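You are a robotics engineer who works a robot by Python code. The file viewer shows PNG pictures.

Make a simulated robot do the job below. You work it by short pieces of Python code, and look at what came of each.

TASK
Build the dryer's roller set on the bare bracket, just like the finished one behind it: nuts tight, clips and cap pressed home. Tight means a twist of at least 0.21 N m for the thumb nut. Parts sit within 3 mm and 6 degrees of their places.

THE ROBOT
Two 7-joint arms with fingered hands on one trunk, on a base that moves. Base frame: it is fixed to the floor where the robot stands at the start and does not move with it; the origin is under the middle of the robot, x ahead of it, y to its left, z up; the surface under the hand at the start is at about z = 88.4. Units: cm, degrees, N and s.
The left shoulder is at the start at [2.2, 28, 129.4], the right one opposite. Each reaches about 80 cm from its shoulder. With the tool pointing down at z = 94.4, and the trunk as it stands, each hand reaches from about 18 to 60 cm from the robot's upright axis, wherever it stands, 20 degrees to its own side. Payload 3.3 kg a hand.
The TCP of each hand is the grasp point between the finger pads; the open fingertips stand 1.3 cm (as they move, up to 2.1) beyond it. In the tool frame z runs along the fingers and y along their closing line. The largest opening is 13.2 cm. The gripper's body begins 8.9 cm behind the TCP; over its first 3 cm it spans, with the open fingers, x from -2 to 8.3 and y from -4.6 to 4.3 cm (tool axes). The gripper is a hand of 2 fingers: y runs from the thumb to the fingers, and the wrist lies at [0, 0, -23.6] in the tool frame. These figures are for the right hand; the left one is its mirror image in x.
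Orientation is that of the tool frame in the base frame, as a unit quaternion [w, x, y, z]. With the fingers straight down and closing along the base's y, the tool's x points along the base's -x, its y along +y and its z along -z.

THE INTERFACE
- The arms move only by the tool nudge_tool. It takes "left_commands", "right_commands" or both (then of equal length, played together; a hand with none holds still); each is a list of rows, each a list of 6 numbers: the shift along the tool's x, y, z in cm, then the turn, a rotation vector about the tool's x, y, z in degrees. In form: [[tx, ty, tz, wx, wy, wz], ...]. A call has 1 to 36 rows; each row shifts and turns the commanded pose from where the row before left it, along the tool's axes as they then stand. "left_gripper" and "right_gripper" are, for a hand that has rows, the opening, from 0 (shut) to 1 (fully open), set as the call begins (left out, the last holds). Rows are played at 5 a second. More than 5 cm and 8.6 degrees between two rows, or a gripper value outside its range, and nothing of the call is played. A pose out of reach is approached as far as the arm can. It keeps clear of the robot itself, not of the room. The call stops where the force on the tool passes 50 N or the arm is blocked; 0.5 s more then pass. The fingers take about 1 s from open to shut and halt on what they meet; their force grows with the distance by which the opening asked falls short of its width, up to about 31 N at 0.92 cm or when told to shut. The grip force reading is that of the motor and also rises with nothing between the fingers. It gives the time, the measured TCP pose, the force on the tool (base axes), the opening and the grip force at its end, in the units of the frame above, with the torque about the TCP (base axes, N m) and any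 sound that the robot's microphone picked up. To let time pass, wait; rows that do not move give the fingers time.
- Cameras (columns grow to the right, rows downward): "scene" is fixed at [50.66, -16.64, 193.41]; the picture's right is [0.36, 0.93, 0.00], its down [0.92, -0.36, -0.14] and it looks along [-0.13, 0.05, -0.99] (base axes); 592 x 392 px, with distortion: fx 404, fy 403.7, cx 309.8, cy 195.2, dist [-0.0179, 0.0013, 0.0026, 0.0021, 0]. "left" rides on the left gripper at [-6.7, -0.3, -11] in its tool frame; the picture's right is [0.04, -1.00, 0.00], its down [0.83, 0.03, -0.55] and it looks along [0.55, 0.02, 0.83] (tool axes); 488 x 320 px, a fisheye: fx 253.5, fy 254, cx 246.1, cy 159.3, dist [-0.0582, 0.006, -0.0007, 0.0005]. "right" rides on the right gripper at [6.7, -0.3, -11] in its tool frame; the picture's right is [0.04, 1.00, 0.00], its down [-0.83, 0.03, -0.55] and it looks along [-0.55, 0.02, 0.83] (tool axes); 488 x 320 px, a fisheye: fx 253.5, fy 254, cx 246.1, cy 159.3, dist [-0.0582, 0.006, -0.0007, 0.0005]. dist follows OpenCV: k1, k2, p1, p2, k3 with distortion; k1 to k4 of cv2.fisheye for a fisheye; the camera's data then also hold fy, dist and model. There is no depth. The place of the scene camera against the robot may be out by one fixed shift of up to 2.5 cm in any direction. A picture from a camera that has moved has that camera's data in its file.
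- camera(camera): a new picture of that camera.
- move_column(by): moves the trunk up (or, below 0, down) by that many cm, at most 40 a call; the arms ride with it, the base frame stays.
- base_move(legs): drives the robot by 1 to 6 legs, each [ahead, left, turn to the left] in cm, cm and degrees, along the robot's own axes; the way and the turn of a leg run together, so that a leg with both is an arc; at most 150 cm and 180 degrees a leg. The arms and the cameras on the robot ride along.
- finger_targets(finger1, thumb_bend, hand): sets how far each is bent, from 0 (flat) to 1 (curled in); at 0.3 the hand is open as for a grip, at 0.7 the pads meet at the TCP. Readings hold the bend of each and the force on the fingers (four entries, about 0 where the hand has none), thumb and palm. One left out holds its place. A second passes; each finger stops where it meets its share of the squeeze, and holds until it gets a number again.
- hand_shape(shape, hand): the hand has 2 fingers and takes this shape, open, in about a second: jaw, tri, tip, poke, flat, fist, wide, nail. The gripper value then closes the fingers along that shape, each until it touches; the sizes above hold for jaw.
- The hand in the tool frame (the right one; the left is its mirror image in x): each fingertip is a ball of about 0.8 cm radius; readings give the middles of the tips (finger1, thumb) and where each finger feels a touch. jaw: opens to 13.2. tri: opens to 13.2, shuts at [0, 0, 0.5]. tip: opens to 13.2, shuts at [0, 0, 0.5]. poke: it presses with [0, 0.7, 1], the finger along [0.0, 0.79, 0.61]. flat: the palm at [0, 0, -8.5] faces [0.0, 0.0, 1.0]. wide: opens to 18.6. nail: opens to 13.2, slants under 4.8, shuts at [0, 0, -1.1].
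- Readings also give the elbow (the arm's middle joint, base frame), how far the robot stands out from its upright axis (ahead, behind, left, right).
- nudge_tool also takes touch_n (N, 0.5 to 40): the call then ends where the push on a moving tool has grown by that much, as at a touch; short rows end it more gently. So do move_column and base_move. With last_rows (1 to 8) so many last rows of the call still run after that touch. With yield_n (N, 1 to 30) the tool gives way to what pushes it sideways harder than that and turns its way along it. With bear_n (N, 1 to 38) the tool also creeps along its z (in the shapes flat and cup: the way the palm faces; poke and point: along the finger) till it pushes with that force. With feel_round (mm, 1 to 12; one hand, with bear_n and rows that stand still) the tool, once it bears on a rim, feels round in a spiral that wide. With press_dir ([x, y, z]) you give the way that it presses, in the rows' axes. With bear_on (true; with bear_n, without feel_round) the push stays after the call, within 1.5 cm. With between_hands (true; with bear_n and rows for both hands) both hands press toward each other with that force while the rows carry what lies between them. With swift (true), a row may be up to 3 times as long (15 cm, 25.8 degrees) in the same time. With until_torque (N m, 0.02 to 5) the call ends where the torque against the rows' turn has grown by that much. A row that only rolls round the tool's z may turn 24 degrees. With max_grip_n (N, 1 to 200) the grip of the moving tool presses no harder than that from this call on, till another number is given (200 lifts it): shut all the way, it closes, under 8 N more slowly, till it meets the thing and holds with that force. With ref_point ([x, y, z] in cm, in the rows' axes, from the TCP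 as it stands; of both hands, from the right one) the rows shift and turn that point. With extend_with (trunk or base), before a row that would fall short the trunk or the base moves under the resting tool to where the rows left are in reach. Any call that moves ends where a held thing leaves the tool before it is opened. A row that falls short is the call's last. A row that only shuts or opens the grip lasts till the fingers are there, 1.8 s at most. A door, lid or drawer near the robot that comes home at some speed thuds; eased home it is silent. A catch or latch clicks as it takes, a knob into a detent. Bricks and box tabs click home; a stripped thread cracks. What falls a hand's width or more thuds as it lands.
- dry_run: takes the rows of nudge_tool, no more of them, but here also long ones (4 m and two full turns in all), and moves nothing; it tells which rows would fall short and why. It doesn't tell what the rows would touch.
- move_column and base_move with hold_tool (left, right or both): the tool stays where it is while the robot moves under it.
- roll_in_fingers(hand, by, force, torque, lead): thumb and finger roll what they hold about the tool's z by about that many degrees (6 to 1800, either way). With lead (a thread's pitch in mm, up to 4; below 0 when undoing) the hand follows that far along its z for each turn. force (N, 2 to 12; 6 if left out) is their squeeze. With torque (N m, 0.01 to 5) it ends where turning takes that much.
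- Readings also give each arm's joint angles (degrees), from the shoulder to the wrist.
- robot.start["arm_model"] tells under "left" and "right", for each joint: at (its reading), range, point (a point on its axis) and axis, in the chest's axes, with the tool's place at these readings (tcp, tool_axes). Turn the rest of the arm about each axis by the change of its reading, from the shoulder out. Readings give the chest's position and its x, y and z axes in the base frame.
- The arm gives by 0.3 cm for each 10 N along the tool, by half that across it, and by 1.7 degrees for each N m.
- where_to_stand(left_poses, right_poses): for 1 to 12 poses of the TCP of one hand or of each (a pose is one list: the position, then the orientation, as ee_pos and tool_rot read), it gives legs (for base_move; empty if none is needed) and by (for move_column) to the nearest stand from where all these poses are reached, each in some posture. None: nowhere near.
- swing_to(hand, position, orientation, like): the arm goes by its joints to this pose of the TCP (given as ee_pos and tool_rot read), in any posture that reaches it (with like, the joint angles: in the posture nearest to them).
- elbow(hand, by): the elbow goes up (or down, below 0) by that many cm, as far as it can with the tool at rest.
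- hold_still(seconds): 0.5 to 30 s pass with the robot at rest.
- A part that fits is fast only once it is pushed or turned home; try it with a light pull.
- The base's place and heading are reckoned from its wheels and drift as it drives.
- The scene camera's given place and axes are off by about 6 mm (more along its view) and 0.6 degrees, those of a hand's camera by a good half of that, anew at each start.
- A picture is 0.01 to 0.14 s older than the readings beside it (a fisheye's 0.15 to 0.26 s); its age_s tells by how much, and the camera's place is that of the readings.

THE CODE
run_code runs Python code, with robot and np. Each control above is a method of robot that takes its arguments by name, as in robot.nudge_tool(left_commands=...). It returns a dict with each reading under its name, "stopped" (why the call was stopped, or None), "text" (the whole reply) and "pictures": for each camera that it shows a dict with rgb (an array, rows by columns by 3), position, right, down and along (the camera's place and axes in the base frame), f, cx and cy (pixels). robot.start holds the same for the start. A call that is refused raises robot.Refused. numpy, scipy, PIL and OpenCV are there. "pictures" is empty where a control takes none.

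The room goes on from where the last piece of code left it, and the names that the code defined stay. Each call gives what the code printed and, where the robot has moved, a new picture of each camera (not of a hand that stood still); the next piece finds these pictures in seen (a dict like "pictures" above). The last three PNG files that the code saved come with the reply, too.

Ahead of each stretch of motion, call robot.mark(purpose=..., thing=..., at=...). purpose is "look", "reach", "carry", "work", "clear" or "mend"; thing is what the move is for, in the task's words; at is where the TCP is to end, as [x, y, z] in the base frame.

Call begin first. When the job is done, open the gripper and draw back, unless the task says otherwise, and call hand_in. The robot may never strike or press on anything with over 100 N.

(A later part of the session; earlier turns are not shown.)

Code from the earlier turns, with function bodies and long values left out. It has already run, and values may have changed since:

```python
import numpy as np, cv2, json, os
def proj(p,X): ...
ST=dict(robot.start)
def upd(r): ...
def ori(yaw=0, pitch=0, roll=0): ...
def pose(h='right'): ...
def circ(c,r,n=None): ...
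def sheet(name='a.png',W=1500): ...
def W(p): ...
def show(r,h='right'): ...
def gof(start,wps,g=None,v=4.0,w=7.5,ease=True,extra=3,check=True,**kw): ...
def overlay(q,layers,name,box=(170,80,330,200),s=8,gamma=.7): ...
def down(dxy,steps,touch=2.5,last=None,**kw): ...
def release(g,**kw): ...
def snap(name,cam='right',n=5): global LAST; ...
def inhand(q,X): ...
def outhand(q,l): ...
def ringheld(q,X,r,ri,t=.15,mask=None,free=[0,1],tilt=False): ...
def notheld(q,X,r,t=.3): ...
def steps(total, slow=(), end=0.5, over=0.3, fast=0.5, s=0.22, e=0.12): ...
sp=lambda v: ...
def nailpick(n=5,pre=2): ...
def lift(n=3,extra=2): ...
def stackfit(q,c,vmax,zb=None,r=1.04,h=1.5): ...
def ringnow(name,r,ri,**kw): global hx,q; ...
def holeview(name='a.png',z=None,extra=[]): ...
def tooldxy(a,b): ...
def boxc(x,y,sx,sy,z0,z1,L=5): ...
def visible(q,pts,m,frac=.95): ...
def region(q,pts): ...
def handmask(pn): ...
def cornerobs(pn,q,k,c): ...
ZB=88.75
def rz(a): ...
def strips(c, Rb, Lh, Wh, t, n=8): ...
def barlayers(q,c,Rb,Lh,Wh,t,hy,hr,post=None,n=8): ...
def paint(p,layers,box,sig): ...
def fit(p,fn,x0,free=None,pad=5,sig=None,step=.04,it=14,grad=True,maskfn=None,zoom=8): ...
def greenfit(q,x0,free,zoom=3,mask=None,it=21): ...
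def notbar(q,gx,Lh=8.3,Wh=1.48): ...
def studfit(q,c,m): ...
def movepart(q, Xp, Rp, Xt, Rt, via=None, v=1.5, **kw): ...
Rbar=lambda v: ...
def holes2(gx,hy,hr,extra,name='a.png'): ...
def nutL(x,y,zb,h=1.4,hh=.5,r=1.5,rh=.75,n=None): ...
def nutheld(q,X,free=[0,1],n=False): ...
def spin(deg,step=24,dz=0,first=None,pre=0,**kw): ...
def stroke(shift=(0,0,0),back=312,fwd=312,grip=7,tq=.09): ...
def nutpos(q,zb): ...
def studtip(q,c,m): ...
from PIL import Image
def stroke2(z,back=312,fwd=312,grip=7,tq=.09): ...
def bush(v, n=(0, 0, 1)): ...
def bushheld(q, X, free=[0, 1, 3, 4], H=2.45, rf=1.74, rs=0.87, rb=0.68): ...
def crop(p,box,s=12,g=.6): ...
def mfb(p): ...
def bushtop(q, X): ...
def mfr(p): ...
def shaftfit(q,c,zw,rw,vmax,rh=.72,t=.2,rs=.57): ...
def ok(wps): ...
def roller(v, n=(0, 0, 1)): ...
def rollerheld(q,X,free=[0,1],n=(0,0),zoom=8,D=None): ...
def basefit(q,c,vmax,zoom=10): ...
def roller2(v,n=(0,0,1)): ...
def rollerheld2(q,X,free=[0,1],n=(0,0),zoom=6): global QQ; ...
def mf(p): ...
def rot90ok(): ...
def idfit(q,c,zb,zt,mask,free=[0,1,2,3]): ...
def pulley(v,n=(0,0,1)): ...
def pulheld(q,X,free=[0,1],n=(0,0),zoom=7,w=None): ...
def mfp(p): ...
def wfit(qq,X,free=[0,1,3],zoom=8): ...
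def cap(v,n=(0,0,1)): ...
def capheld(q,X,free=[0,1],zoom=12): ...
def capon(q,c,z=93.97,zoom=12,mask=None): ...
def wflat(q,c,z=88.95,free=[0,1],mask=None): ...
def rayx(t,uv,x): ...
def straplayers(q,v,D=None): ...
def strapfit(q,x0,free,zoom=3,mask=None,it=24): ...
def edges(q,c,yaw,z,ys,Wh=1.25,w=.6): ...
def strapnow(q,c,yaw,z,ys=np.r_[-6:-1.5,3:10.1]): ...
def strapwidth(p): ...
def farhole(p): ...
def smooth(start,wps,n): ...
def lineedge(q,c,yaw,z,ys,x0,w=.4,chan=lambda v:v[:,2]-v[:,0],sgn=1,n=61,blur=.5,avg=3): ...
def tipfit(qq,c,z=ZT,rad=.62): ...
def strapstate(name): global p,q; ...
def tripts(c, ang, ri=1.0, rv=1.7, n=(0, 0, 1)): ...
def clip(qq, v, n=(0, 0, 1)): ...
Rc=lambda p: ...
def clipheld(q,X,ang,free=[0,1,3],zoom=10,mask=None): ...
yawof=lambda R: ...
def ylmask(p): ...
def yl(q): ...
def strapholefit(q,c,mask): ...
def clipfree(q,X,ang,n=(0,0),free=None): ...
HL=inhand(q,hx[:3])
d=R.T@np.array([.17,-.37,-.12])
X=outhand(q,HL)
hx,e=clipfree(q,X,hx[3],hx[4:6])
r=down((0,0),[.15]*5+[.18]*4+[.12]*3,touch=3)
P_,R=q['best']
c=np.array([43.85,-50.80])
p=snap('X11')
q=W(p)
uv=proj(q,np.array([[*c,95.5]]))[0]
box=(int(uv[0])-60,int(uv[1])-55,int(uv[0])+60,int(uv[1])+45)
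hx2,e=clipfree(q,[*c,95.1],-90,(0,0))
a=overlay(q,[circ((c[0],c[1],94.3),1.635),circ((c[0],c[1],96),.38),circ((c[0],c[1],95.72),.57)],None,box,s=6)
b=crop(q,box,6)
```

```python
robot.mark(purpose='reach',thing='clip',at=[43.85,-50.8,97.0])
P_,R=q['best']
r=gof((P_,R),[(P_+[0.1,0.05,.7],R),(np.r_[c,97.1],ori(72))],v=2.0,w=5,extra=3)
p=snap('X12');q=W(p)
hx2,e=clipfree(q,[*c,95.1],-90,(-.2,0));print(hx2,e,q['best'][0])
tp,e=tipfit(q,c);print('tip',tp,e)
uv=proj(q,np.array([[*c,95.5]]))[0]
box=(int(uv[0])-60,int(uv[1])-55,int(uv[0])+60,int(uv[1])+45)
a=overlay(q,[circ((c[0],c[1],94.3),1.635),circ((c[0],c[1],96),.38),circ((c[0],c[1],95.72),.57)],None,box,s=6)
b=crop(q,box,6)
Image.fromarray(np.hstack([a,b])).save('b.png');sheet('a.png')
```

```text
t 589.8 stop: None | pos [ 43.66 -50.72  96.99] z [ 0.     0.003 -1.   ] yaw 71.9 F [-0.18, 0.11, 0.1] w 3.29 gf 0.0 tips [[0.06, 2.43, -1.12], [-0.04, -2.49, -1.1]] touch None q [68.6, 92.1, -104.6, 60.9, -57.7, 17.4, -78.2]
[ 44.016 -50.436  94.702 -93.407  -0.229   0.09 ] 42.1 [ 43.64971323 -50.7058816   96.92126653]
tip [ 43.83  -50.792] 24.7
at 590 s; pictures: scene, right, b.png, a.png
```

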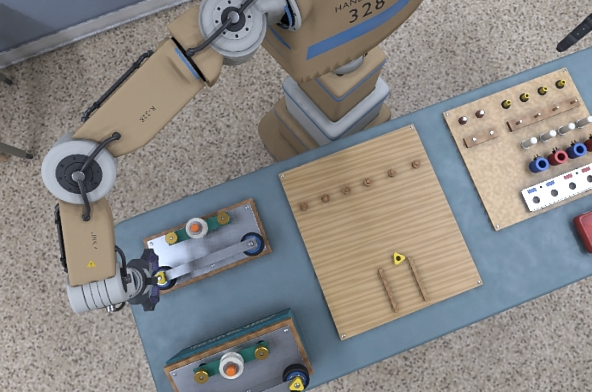

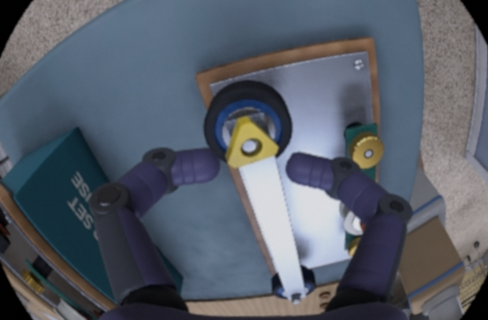

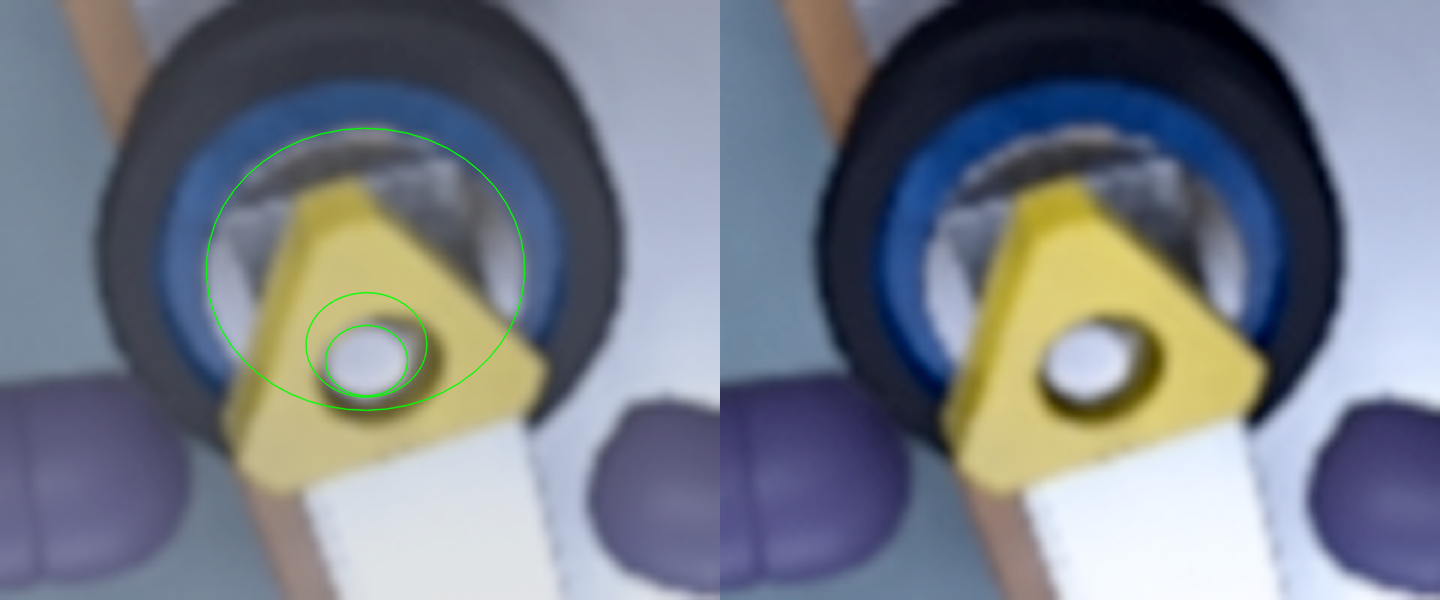

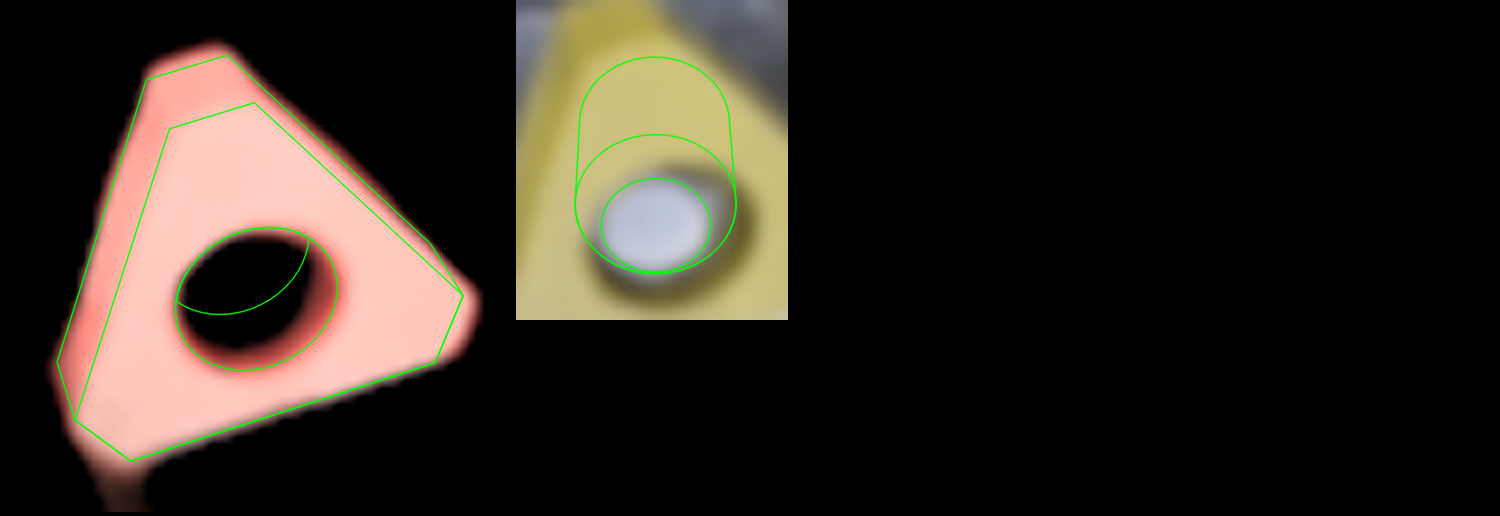

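```python
robot.mark(purpose='work',thing='clip',at=[43.84,-50.8,95.2])
P_,R=q['best']
d=np.array([43.84,-50.795])-P_[:2]
Pc,Rr=pose()
r=upd(robot.nudge_tool(right_commands=[[*map(float,Rr.T@np.r_[d,-.2]),0,0,0],[0]*6,[0]*6],right_gripper=.75/13.2));show(r)
p=snap('X13');q=W(p);print(q['best'][0])
uv=proj(q,np.array([[*c,95.5]]))[0]
box=(int(uv[0])-60,int(uv[1])-45,int(uv[0])+60,int(uv[1])+55)
c=np.array([43.84,-50.795])
a=overlay(q,[circ((c[0],c[1],94.3),1.635),circ((c[0],c[1],96),.38),circ((c[0],c[1],95.72),.57)],None,box,s=6)
b=crop(q,box,6)
Image.fromarray(np.hstack([a,b])).save('b.png')
```

```text
t 590.9 stop: None | pos [ 43.92 -50.78  96.85] z [ 0.002  0.001 -1.   ] yaw 71.9 F [0.13, -0.13, 0.21] w 1.04 gf 3.1 tips [[-0.01, 1.11, -1.09], [-0.05, -1.44, -1.21]] touch None q [68.3, 91.4, -105.0, 59.8, -57.2, 18.0, -78.2]
[ 43.89265363 -50.78917888  96.80679244]
at 591 s; pictures: scene, right, b.png
```

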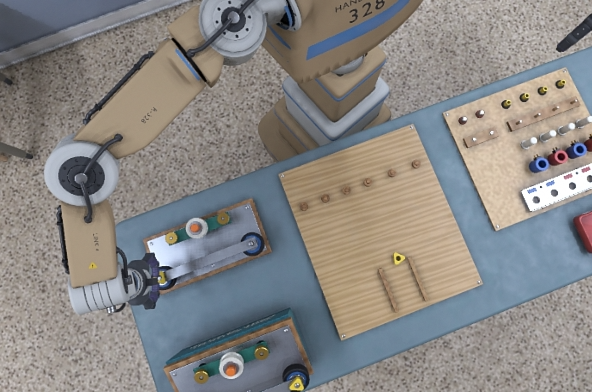

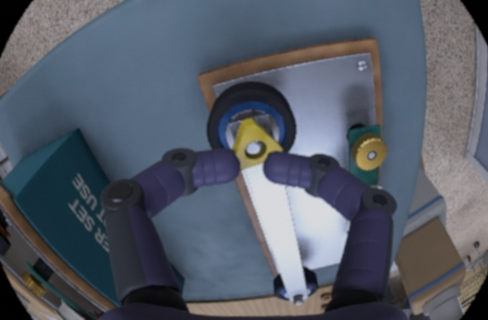

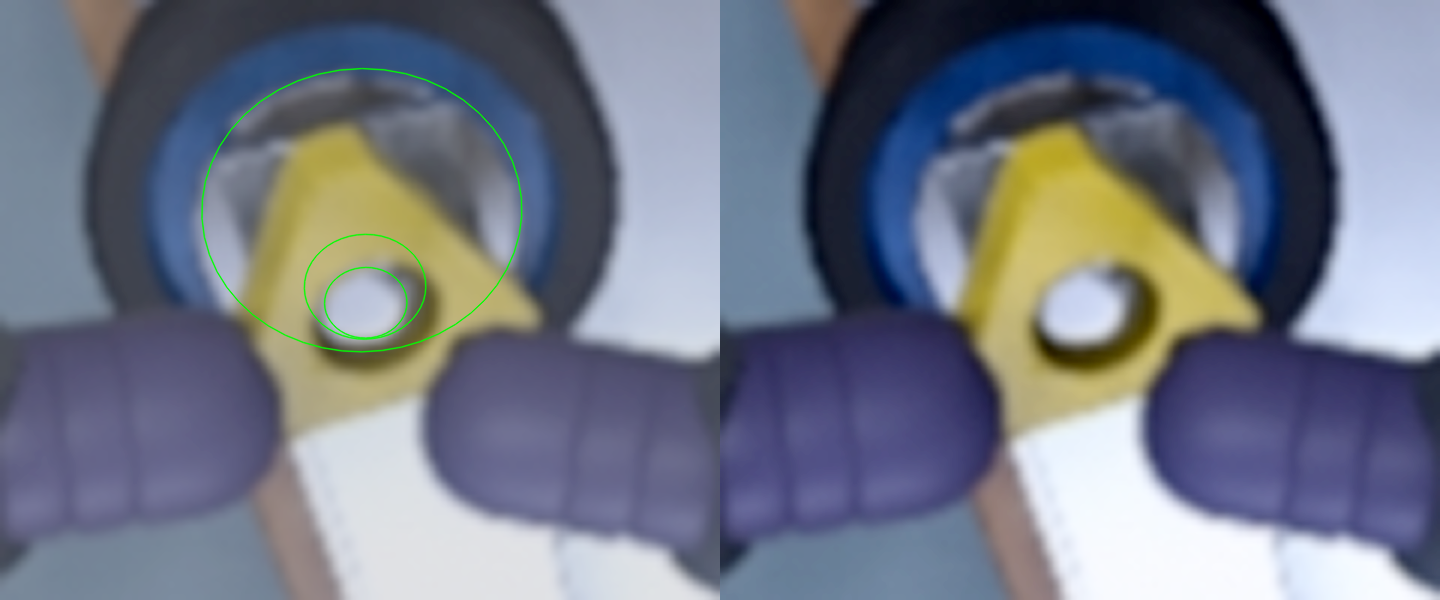

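```python
r=robot.camera(camera='right');print({k:v for k,v in r.items() if k in('right_width','right_fingertips','right_grasp_force','right_ee_pos')})
t=np.array(r.get('right_fingertips',ST['right_fingertips']));mid=t[:,1].mean();print(mid)
P_,R=q['best']
d=c-(P_[:2]+R[:2,1]*mid);print(d)
r=down(d,[.3,.2]+[.12]*14,touch=14)
p=snap('X14');q=W(p);print(q['best'][0])
uv=proj(q,np.array([[*c,95.5]]))[0]
box=(int(uv[0])-60,int(uv[1])-45,int(uv[0])+60,int(uv[1])+55)
a=overlay(q,[circ((c[0],c[1],94.3),1.635),circ((c[0],c[1],96),.38),circ((c[0],c[1],95.72),.57)],None,box,s=6)
b=crop(q,box,6)
Image.fromarray(np.hstack([a,b])).save('b.png')
```

```text
{}
-0.16499999999999992
[-0.20947725  0.04547558]
t 594.8 stop: stopped in row 16 (right hand): the force on the tool changed by as much as was asked; the commanded pose now lies on the row's line, as far along as the tool got | pos [ 43.78 -50.54  95.21] z [ 0.005  0.004 -1.   ] yaw 71.8 F [1.4, -0.9, 1.5] w 0.83 gf 7.7 tips [[0.0, 1.06, -1.24], [0.01, -1.23, -1.3]] touch [[-0.1, 0.56, -0.43], [0.01, -0.88, -0.46]] q [65.2, 90.0, -107.2, 59.6, -51.6, 20.0, -75.3]
   > heard: snap
   > stopped in row 16 (right hand): the force on the tool changed by as much as was asked; the commanded pose now lies on the row's line, as far along as the tool got
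[ 43.76340208 -50.6451827   95.20431617]
at 595 s; pictures: scene, right, b.png
```

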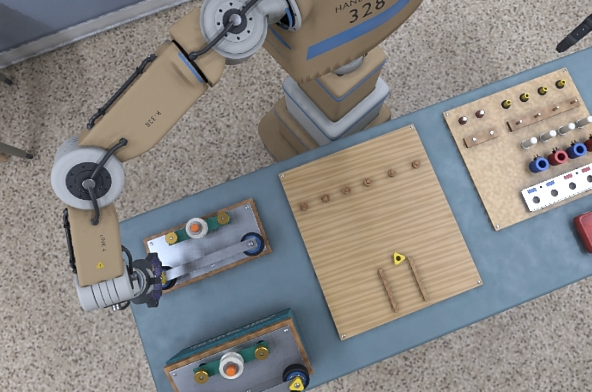

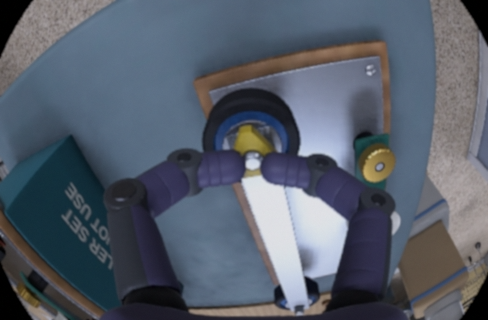

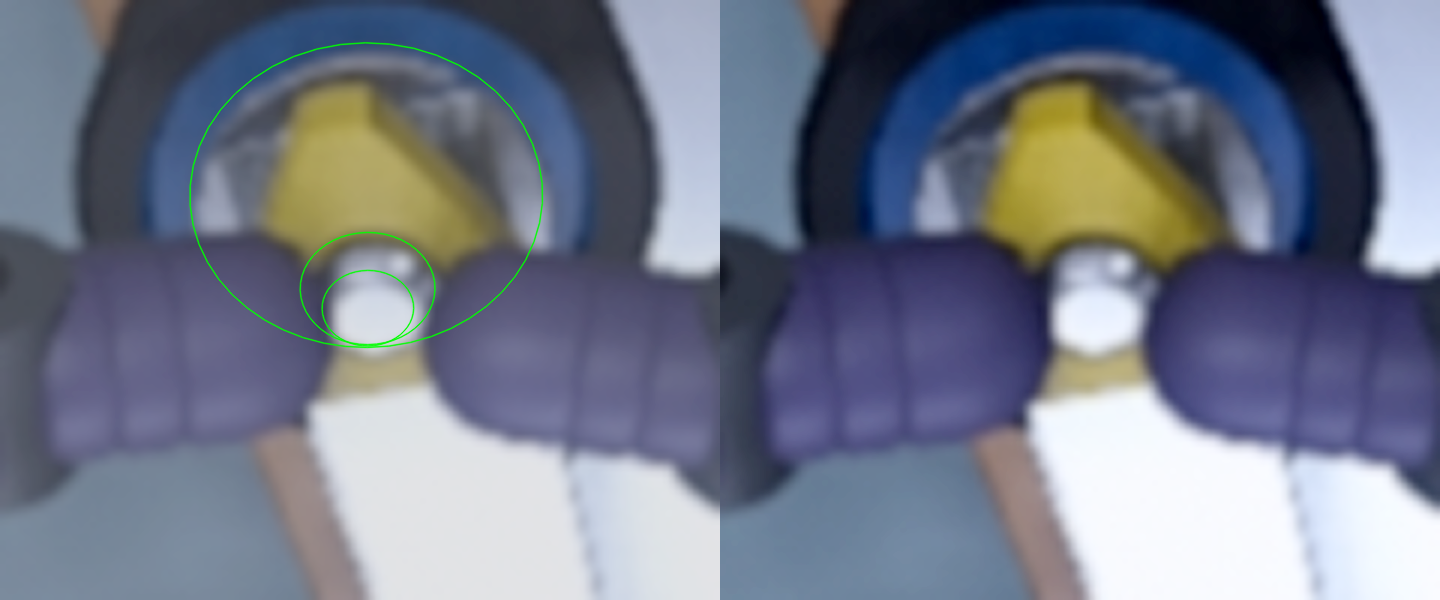

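```python
robot.mark(purpose='clear',thing='clip',at=[43.85,-50.6,98.3])
P_,R=q['best']
r=gof((P_,R),[(np.array([43.85,-50.6,98.0]),ori(70))],g=3.6/13.2,v=1.2,w=5,extra=2)
p=snap('X15');q=W(p)
hx2,e=clipfree(q,[*c,94.8],-90,(0,0));print(hx2,e,q['best'][0])
hx3,e=clipfree(q,[*c,94.8],-90,(0,0),free=[0,1,3]);print(hx3,e)
tp,e=tipfit(q,c);print('tip',tp,e)
uv=proj(q,np.array([[*c,95.5]]))[0]
box=(int(uv[0])-60,int(uv[1])-55,int(uv[0])+60,int(uv[1])+45)
a=overlay(q,[circ((c[0],c[1],94.3),1.635),circ((c[0],c[1],96),.38),circ((c[0],c[1],95.72),.57)],None,box,s=6)
b=crop(q,box,6)
Image.fromarray(np.hstack([a,b])).save('b.png');sheet('a.png')
sc=snap('sX15','scene')
Image.fromarray(np.hstack([crop(sc,(365,235,445,315),8,.9),crop(sc,(255,330,335,392),8,.9).repeat(1,0)[:496].tolist() and np.pad(crop(sc,(255,330,335,392),8,.9),((0,144),(0,0),(0,0)))])).save('c.png')
```

```text
t 596.1 stop: None | pos [ 43.69 -50.64  97.92] z [-0.006 -0.002 -1.   ] yaw 70.0 F [0.03, -0.13, 0.58] w 3.47 gf 0.0 tips [[0.04, 2.52, -1.11], [-0.01, -2.73, -1.08]] touch None q [69.0, 92.6, -101.9, 60.9, -61.1, 16.0, -77.9]
[ 43.899 -50.524  94.451 -93.423  -0.042  -0.026] 37.3 [ 43.68187487 -50.68067932  97.86313887]
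[ 43.814 -50.721  94.8   -92.968   0.      0.   ] 39.7
tip [ 43.791 -50.823] 27.9
at 596 s; pictures: scene, right, b.png, a.png, c.png
```

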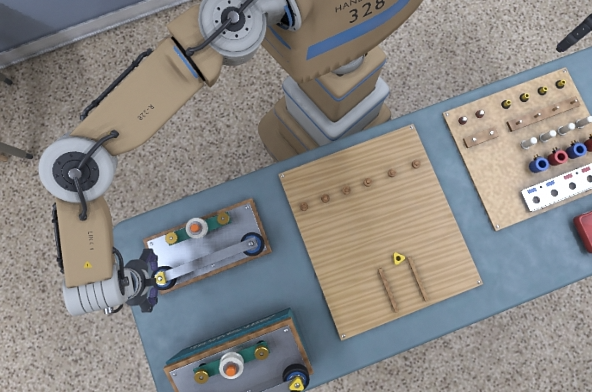

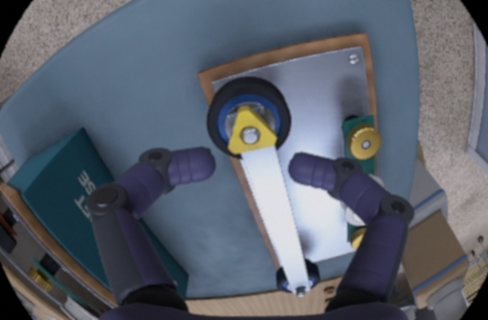

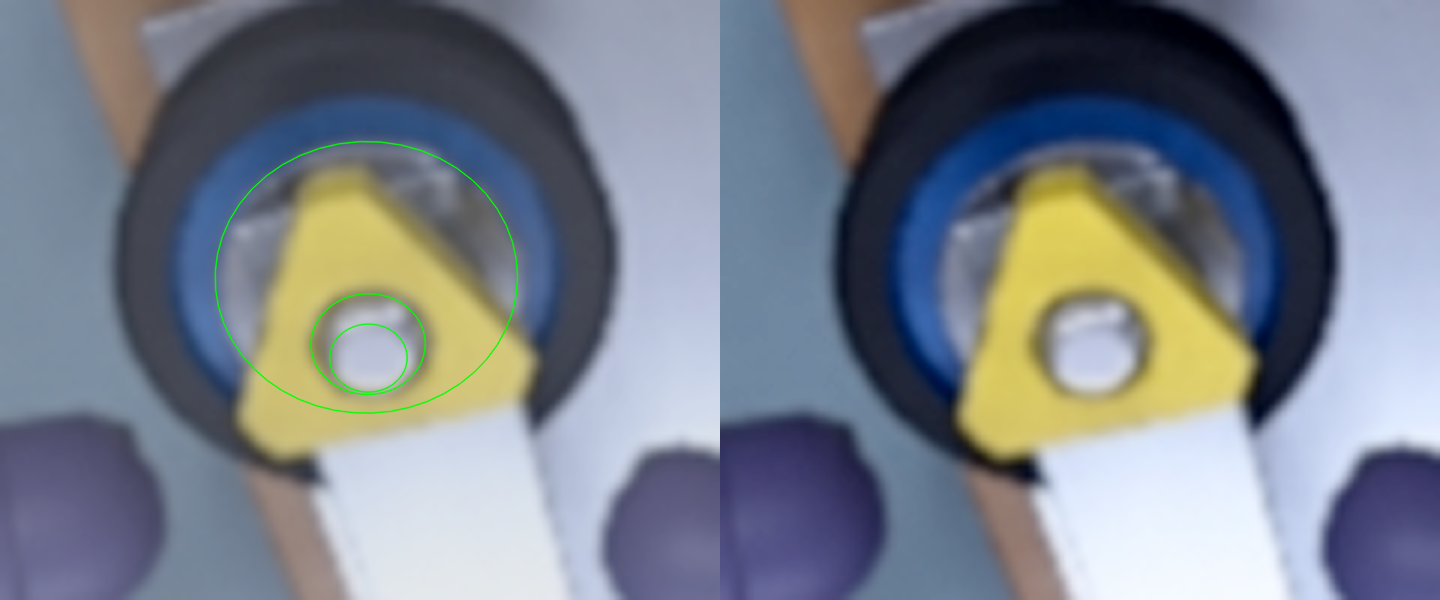

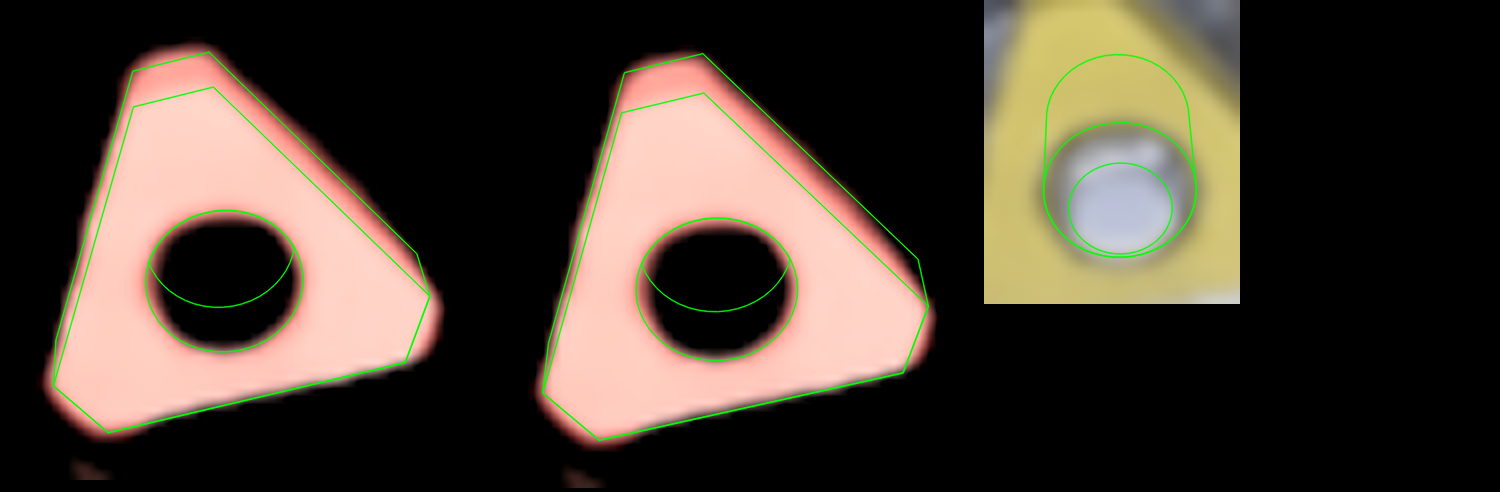

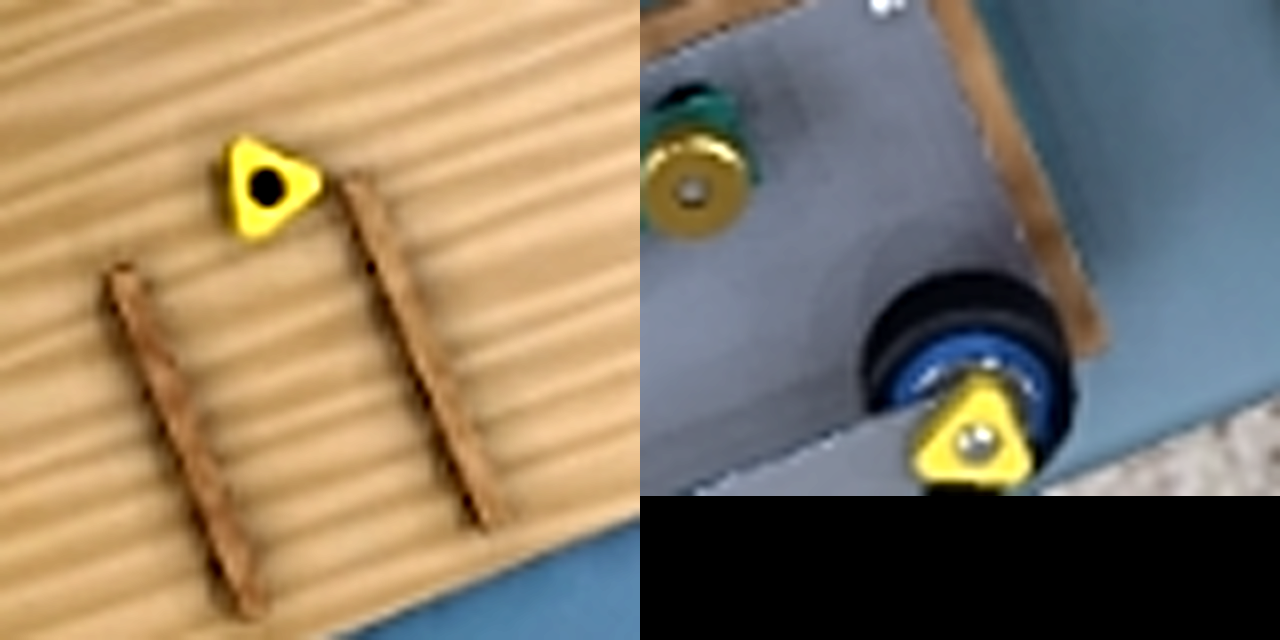

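```python
C2=np.array([60.76,4.94]);u=np.array([np.cos(np.radians(-45)),np.sin(np.radians(-45))])
T2=C2+.265*u
wps=[(np.array([44.2,-48.,99.0]),ori(68)),(np.array([48.,-24.,99.0]),ori(58)),(np.array([58.5,0.,94.5]),ori(47)),(np.r_[T2,91.6],ori(45)),(np.r_[T2,90.3],ori(45))]
print(ok(wps+[(np.r_[T2,88.4],ori(45)),(np.r_[T2,92],ori(45)),(np.array([48,-20,98.5]),ori(10)),(np.array([44.15,-28,97.5]),ori(0)),(np.array([44.15,-28,94.8]),ori(0))]))
```

```text
every row is in reach
at 596 s; pictures: scene
```

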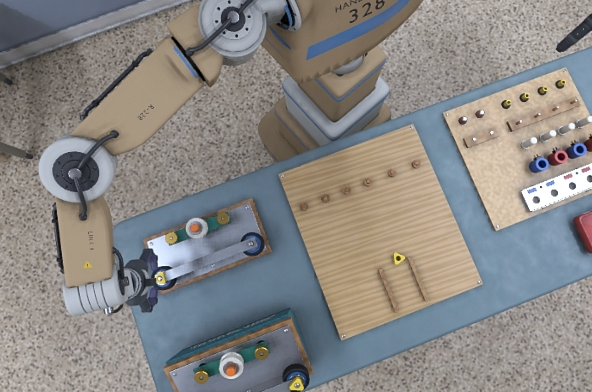

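```python
robot.mark(purpose='reach',thing='clip',at=[float(T2[0]),float(T2[1]),88.5])
r=gof(q['best'],wps,v=3.6,w=6,extra=3)
p=snap('Y1');q=W(p)
h2,e=clipfree(q,[*C2,ZB],-45,(0,0),free=[0,1,3]);print(h2,e,q['best'][0],yawof(q['best'][1]))
h2b,e=clipfree(q,[*C2,ZB],-45,(0,0));print(h2b,e)
uv=proj(q,np.array([h2[:3]]))[0]
box=(int(uv[0])-110,int(uv[1])-55,int(uv[0])+110,int(uv[1])+75)
Image.fromarray(crop(q,box,6)).save('b.png');sheet('a.png')
```

```text
t 601.0 stop: None | pos [61.23  5.23 90.39] z [ 0.003 -0.001 -1.   ] yaw 44.7 F [0.15, 0.22, -0.25] w 3.5 gf 0.1 tips [[0.04, 2.52, -1.11], [-0.01, -2.73, -1.08]] touch None q [73.7, -1.9, -137.1, 17.8, -53.7, 35.0, 13.9]
[ 60.956   5.023  88.75  -44.959   0.      0.   ] 27.6 [61.23379832  5.23855411 90.38159137] 44.744533863346014
[ 60.915   4.952  88.91  -45.354  -0.037  -0.003] 25.7
at 601 s; pictures: scene, right, b.png, a.png
```

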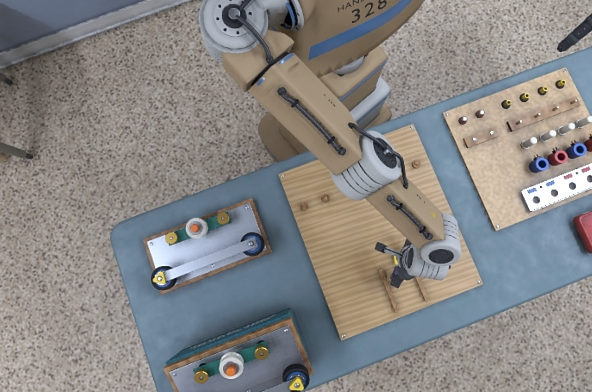

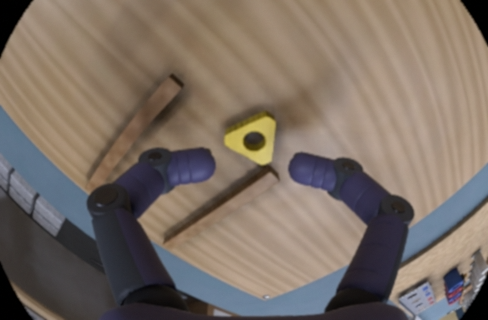

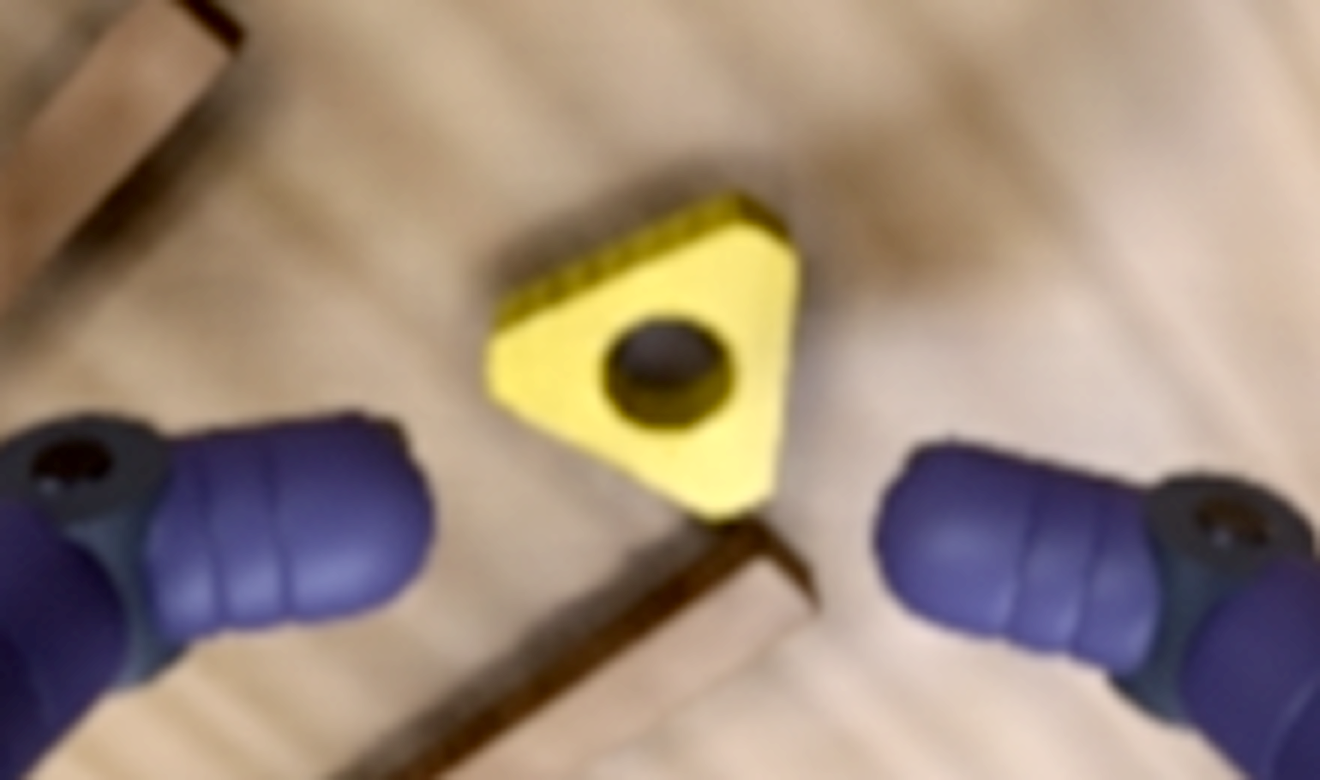

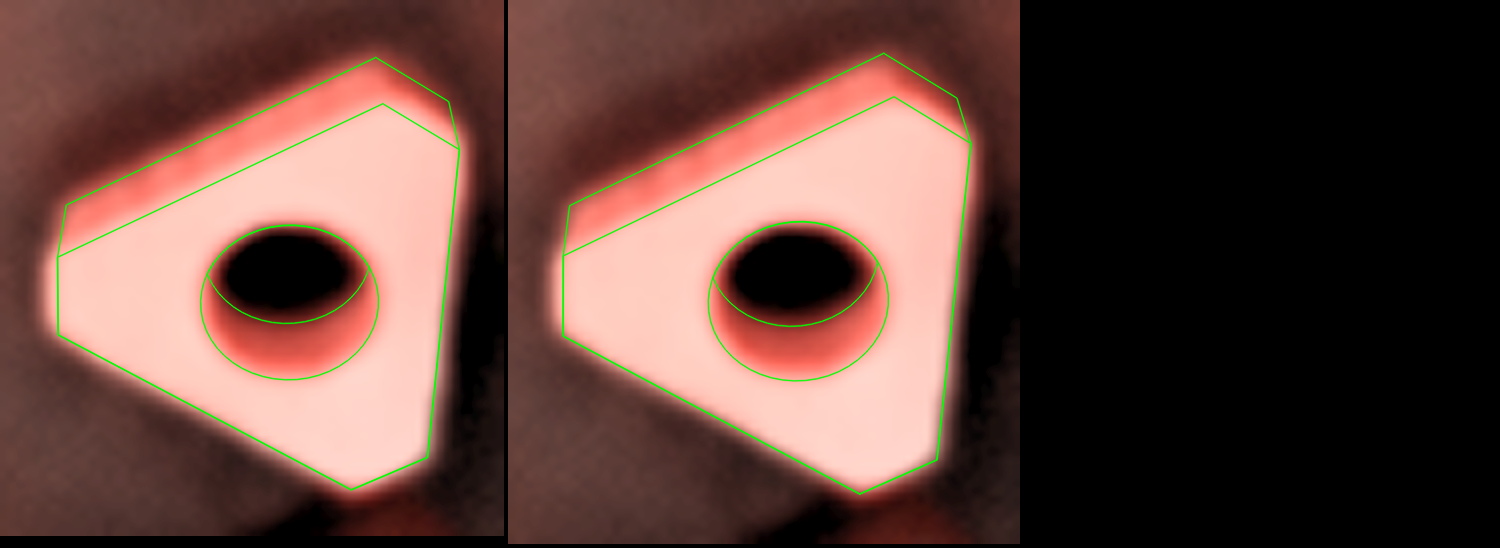

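```python
P_,R=q['best']
T=h2[:2]+.175*u
d=T-P_[:2];print(d)
r=down(d,[.5,.5,.35,.2,.15,.12,.12,.12,.12],touch=2.5)
p=snap('Y2');q=W(p)
h3,e=clipfree(q,h2[:3],h2[3],(0,0),free=[0,1,3]);print(h3,e,q['best'][0],inhand(q,h3[:3]))
h3b,e=clipfree(q,h2[:3],h2[3],(0,0));print(h3b,e,inhand(q,h3b[:3]))
uv=proj(q,np.array([h3[:3]]))[0]
box=(int(uv[0])-110,int(uv[1])-55,int(uv[0])+110,int(uv[1])+55)
Image.fromarray(crop(q,box,6)).save('b.png');sheet('a.png')
```

```text
[-0.15405463 -0.3392978 ]
t 603.3 stop: stopped in row 9 (right hand): the force on the tool changed by as much as was asked; the commanded pose now lies on the row's line, as far along as the tool got | pos [61.11  4.76 88.49] z [ 0.003 -0.001 -1.   ] yaw 44.7 F [0.1, 0.3, 0.7] w 3.58 gf 0.0 tips [[0.04, 2.62, -1.05], [0.0, -2.58, -1.13]] touch [[0.02, 2.17, -0.3], None] q [71.4, -2.2, -143.9, 17.3, -46.8, 38.7, 20.1]
   > stopped in row 9 (right hand): the force on the tool changed by as much as was asked; the commanded pose now lies on the row's line, as far along as the tool got
[ 60.884   4.93   88.75  -44.912   0.      0.   ] 28.9 [61.07364137  4.70964781 88.51202113] [-0.02022287  0.28956535 -0.23852845]
[ 60.869   4.891  88.824 -45.086  -0.034  -0.002] 27.4 [ 0.01791013  0.27227349 -0.31248024]
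at 603 s; pictures: scene, right, b.png, a.png
```

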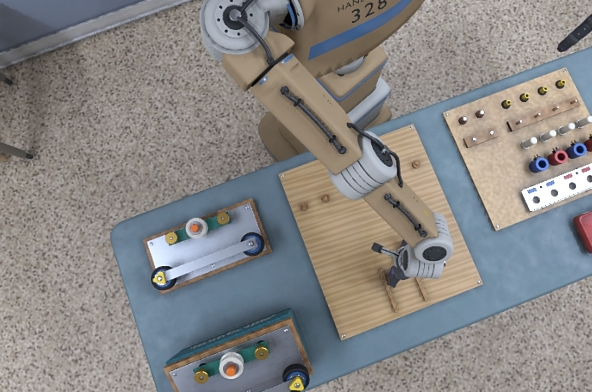

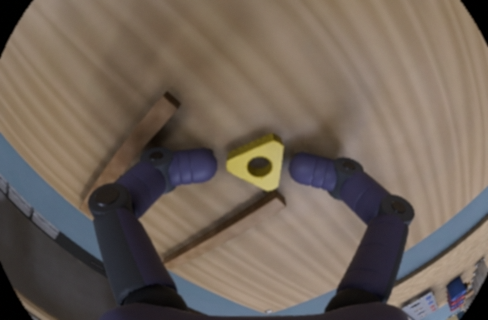

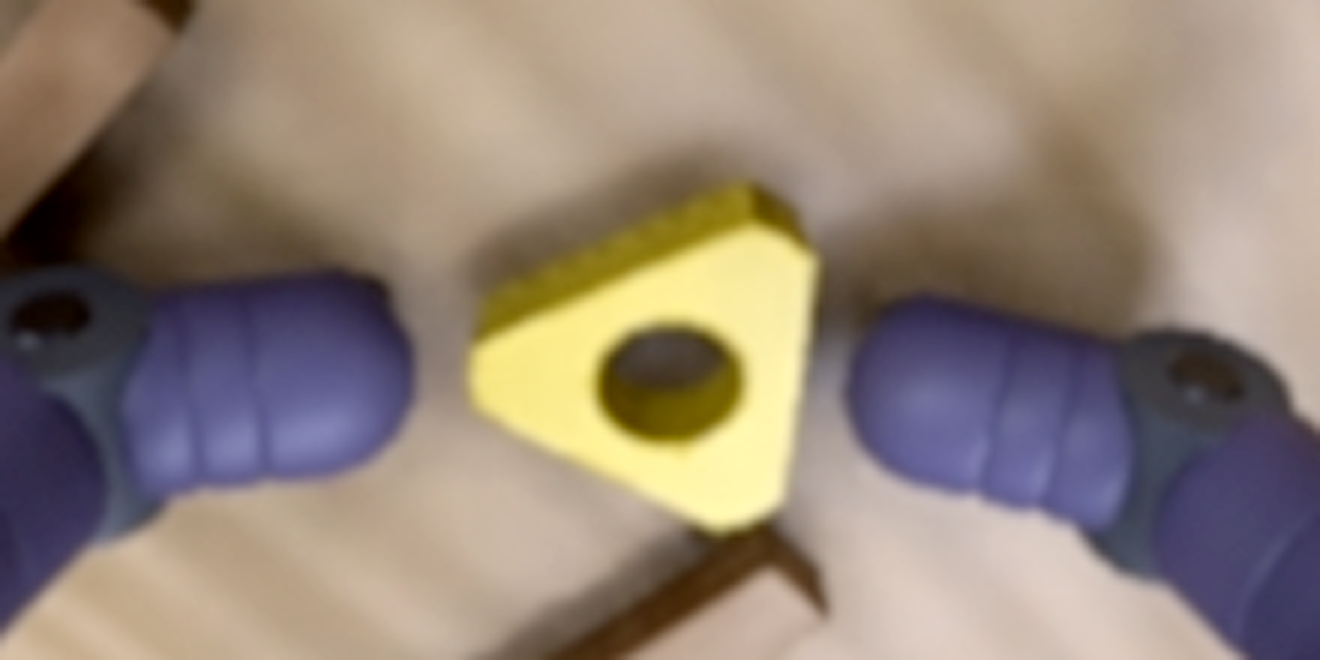

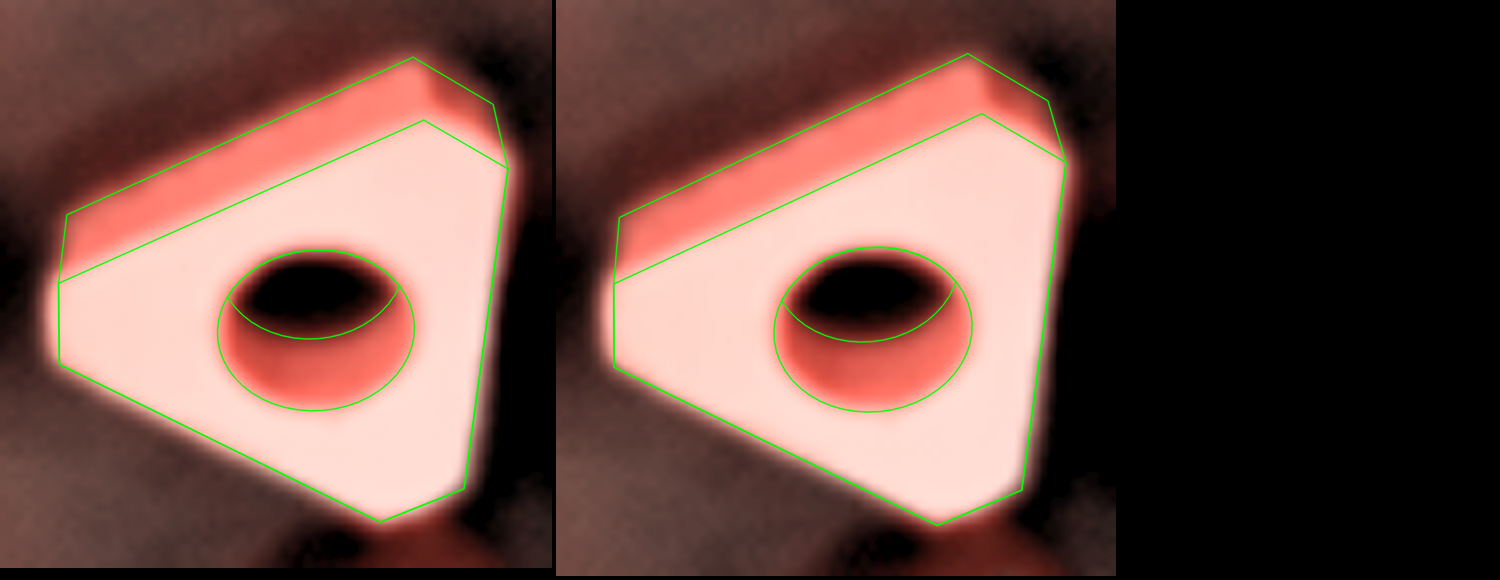

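```python
P_,R=q['best']
TL=np.array([44.15,-28.0])
st=(P_+[0,0,1.6],R)
rows=smooth(st,[(P_+[-.3,-.5,4.5],R),(np.array([55.,-5.,97.0]),R),(np.array([46.,-23.5,98.8]),R),(np.r_[TL,98.3],R),(np.r_[TL,97.1],ori(-.6))],24)
rows=[[0,0,-.8,0,0,0]]*2+rows+[[0]*6]*2
print(np.round(np.linalg.norm(np.array(rows)[:,:3],axis=1),1),robot.dry_run(right_commands=rows)['text'][:200])
robot.mark(purpose='reach',thing='clip',at=[float(v) for v in P_])
r=nailpick(4,pre=1)
p=snap('Y3',n=1);q3=W(p)
uv=(250,160);Image.fromarray(crop(q3,(150,110,370,220),6)).save('b.png')
```

```text
[0.8 0.8 0.3 0.4 0.6 0.8 1.  1.4 1.9 2.3 2.6 2.9 3.  3.2 3.2 3.1 2.9 2.6
 2.3 1.9 1.5 1.  0.6 0.4 0.3 0.2 0.  0. ] every row is in reach
right fingertips at the last pose, as now bent (base frame): [[44.1, -25.8, 98.2], [44.1, -31.0, 98.2]]
t 603.7 stop: None | pos [61.1   4.75 88.5 ] z [ 0.003 -0.001 -1.   ] yaw 44.7 F [0.3, 0.1, 1.1] w 3.58 gf 0.0 tips [[0.04, 2.62, -1.05], [0.0, -2.58, -1.13]] touch [[0.04, 2.05, -0.23], None] q [71.4, -2.2, -143.9, 17.3, -46.8, 38.8, 20.1]
t 605.0 stop: None | pos [61.12  4.78 88.51] z [ 0.003 -0.001 -1.   ] yaw 44.8 F [0.19, 0.4, 2.2] w 2.46 gf 3.9 tips [[-0.01, 1.94, -1.13], [-0.03, -2.06, -1.2]] touch [[0.01, 1.56, -0.82], [-0.06, -1.48, -1.08]] q [71.3, -2.3, -144.8, 17.2, -46.0, 39.3, 20.9]
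at 605 s; pictures: scene, right, b.png
```

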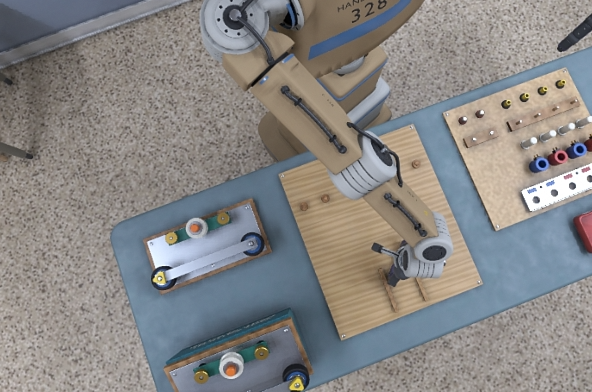

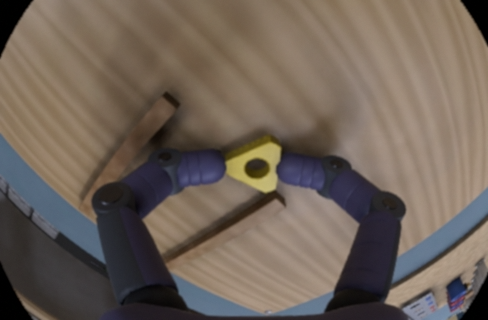

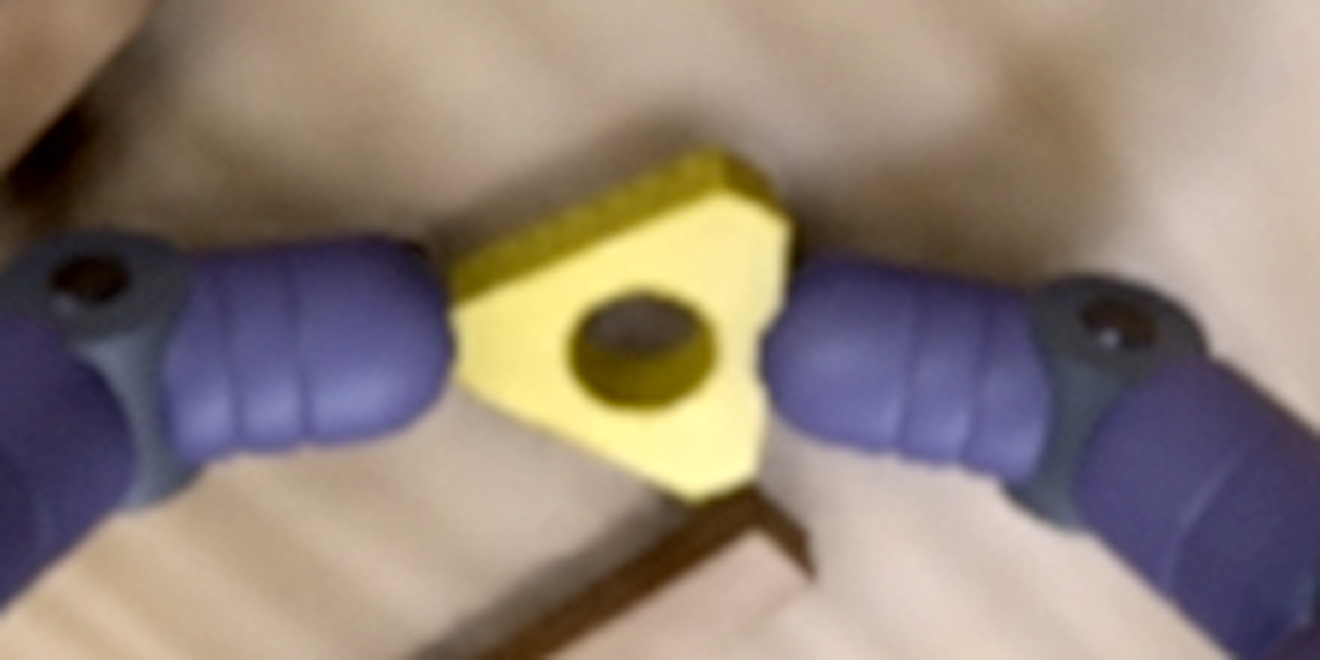

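```python
robot.mark(purpose='carry',thing='clip',at=[44.15,-28.0,95.1])
r=upd(robot.nudge_tool(right_commands=rows));show(r)
p=snap('Y4',n=2);q=W(p);print(q['best'][0])
Image.fromarray(crop(q,(150,80,370,220),6)).save('b.png')
```

```text
t 610.7 stop: None | pos [ 44.06 -28.19  96.8 ] z [ 0.     0.004 -1.   ] yaw -0.5 F [-0.21, -0.26, -0.29] w 2.28 gf 3.0 tips [[0.02, 1.8, -1.1], [0.05, -2.17, -1.14]] touch [[0.03, 1.23, -1.05], [-0.07, -1.51, -0.85]] q [71.6, 87.1, -99.1, 109.5, -63.8, -9.9, 40.4]
[ 44.05256561 -28.28595733  96.86629025]
at 611 s; pictures: scene, right, b.png
```

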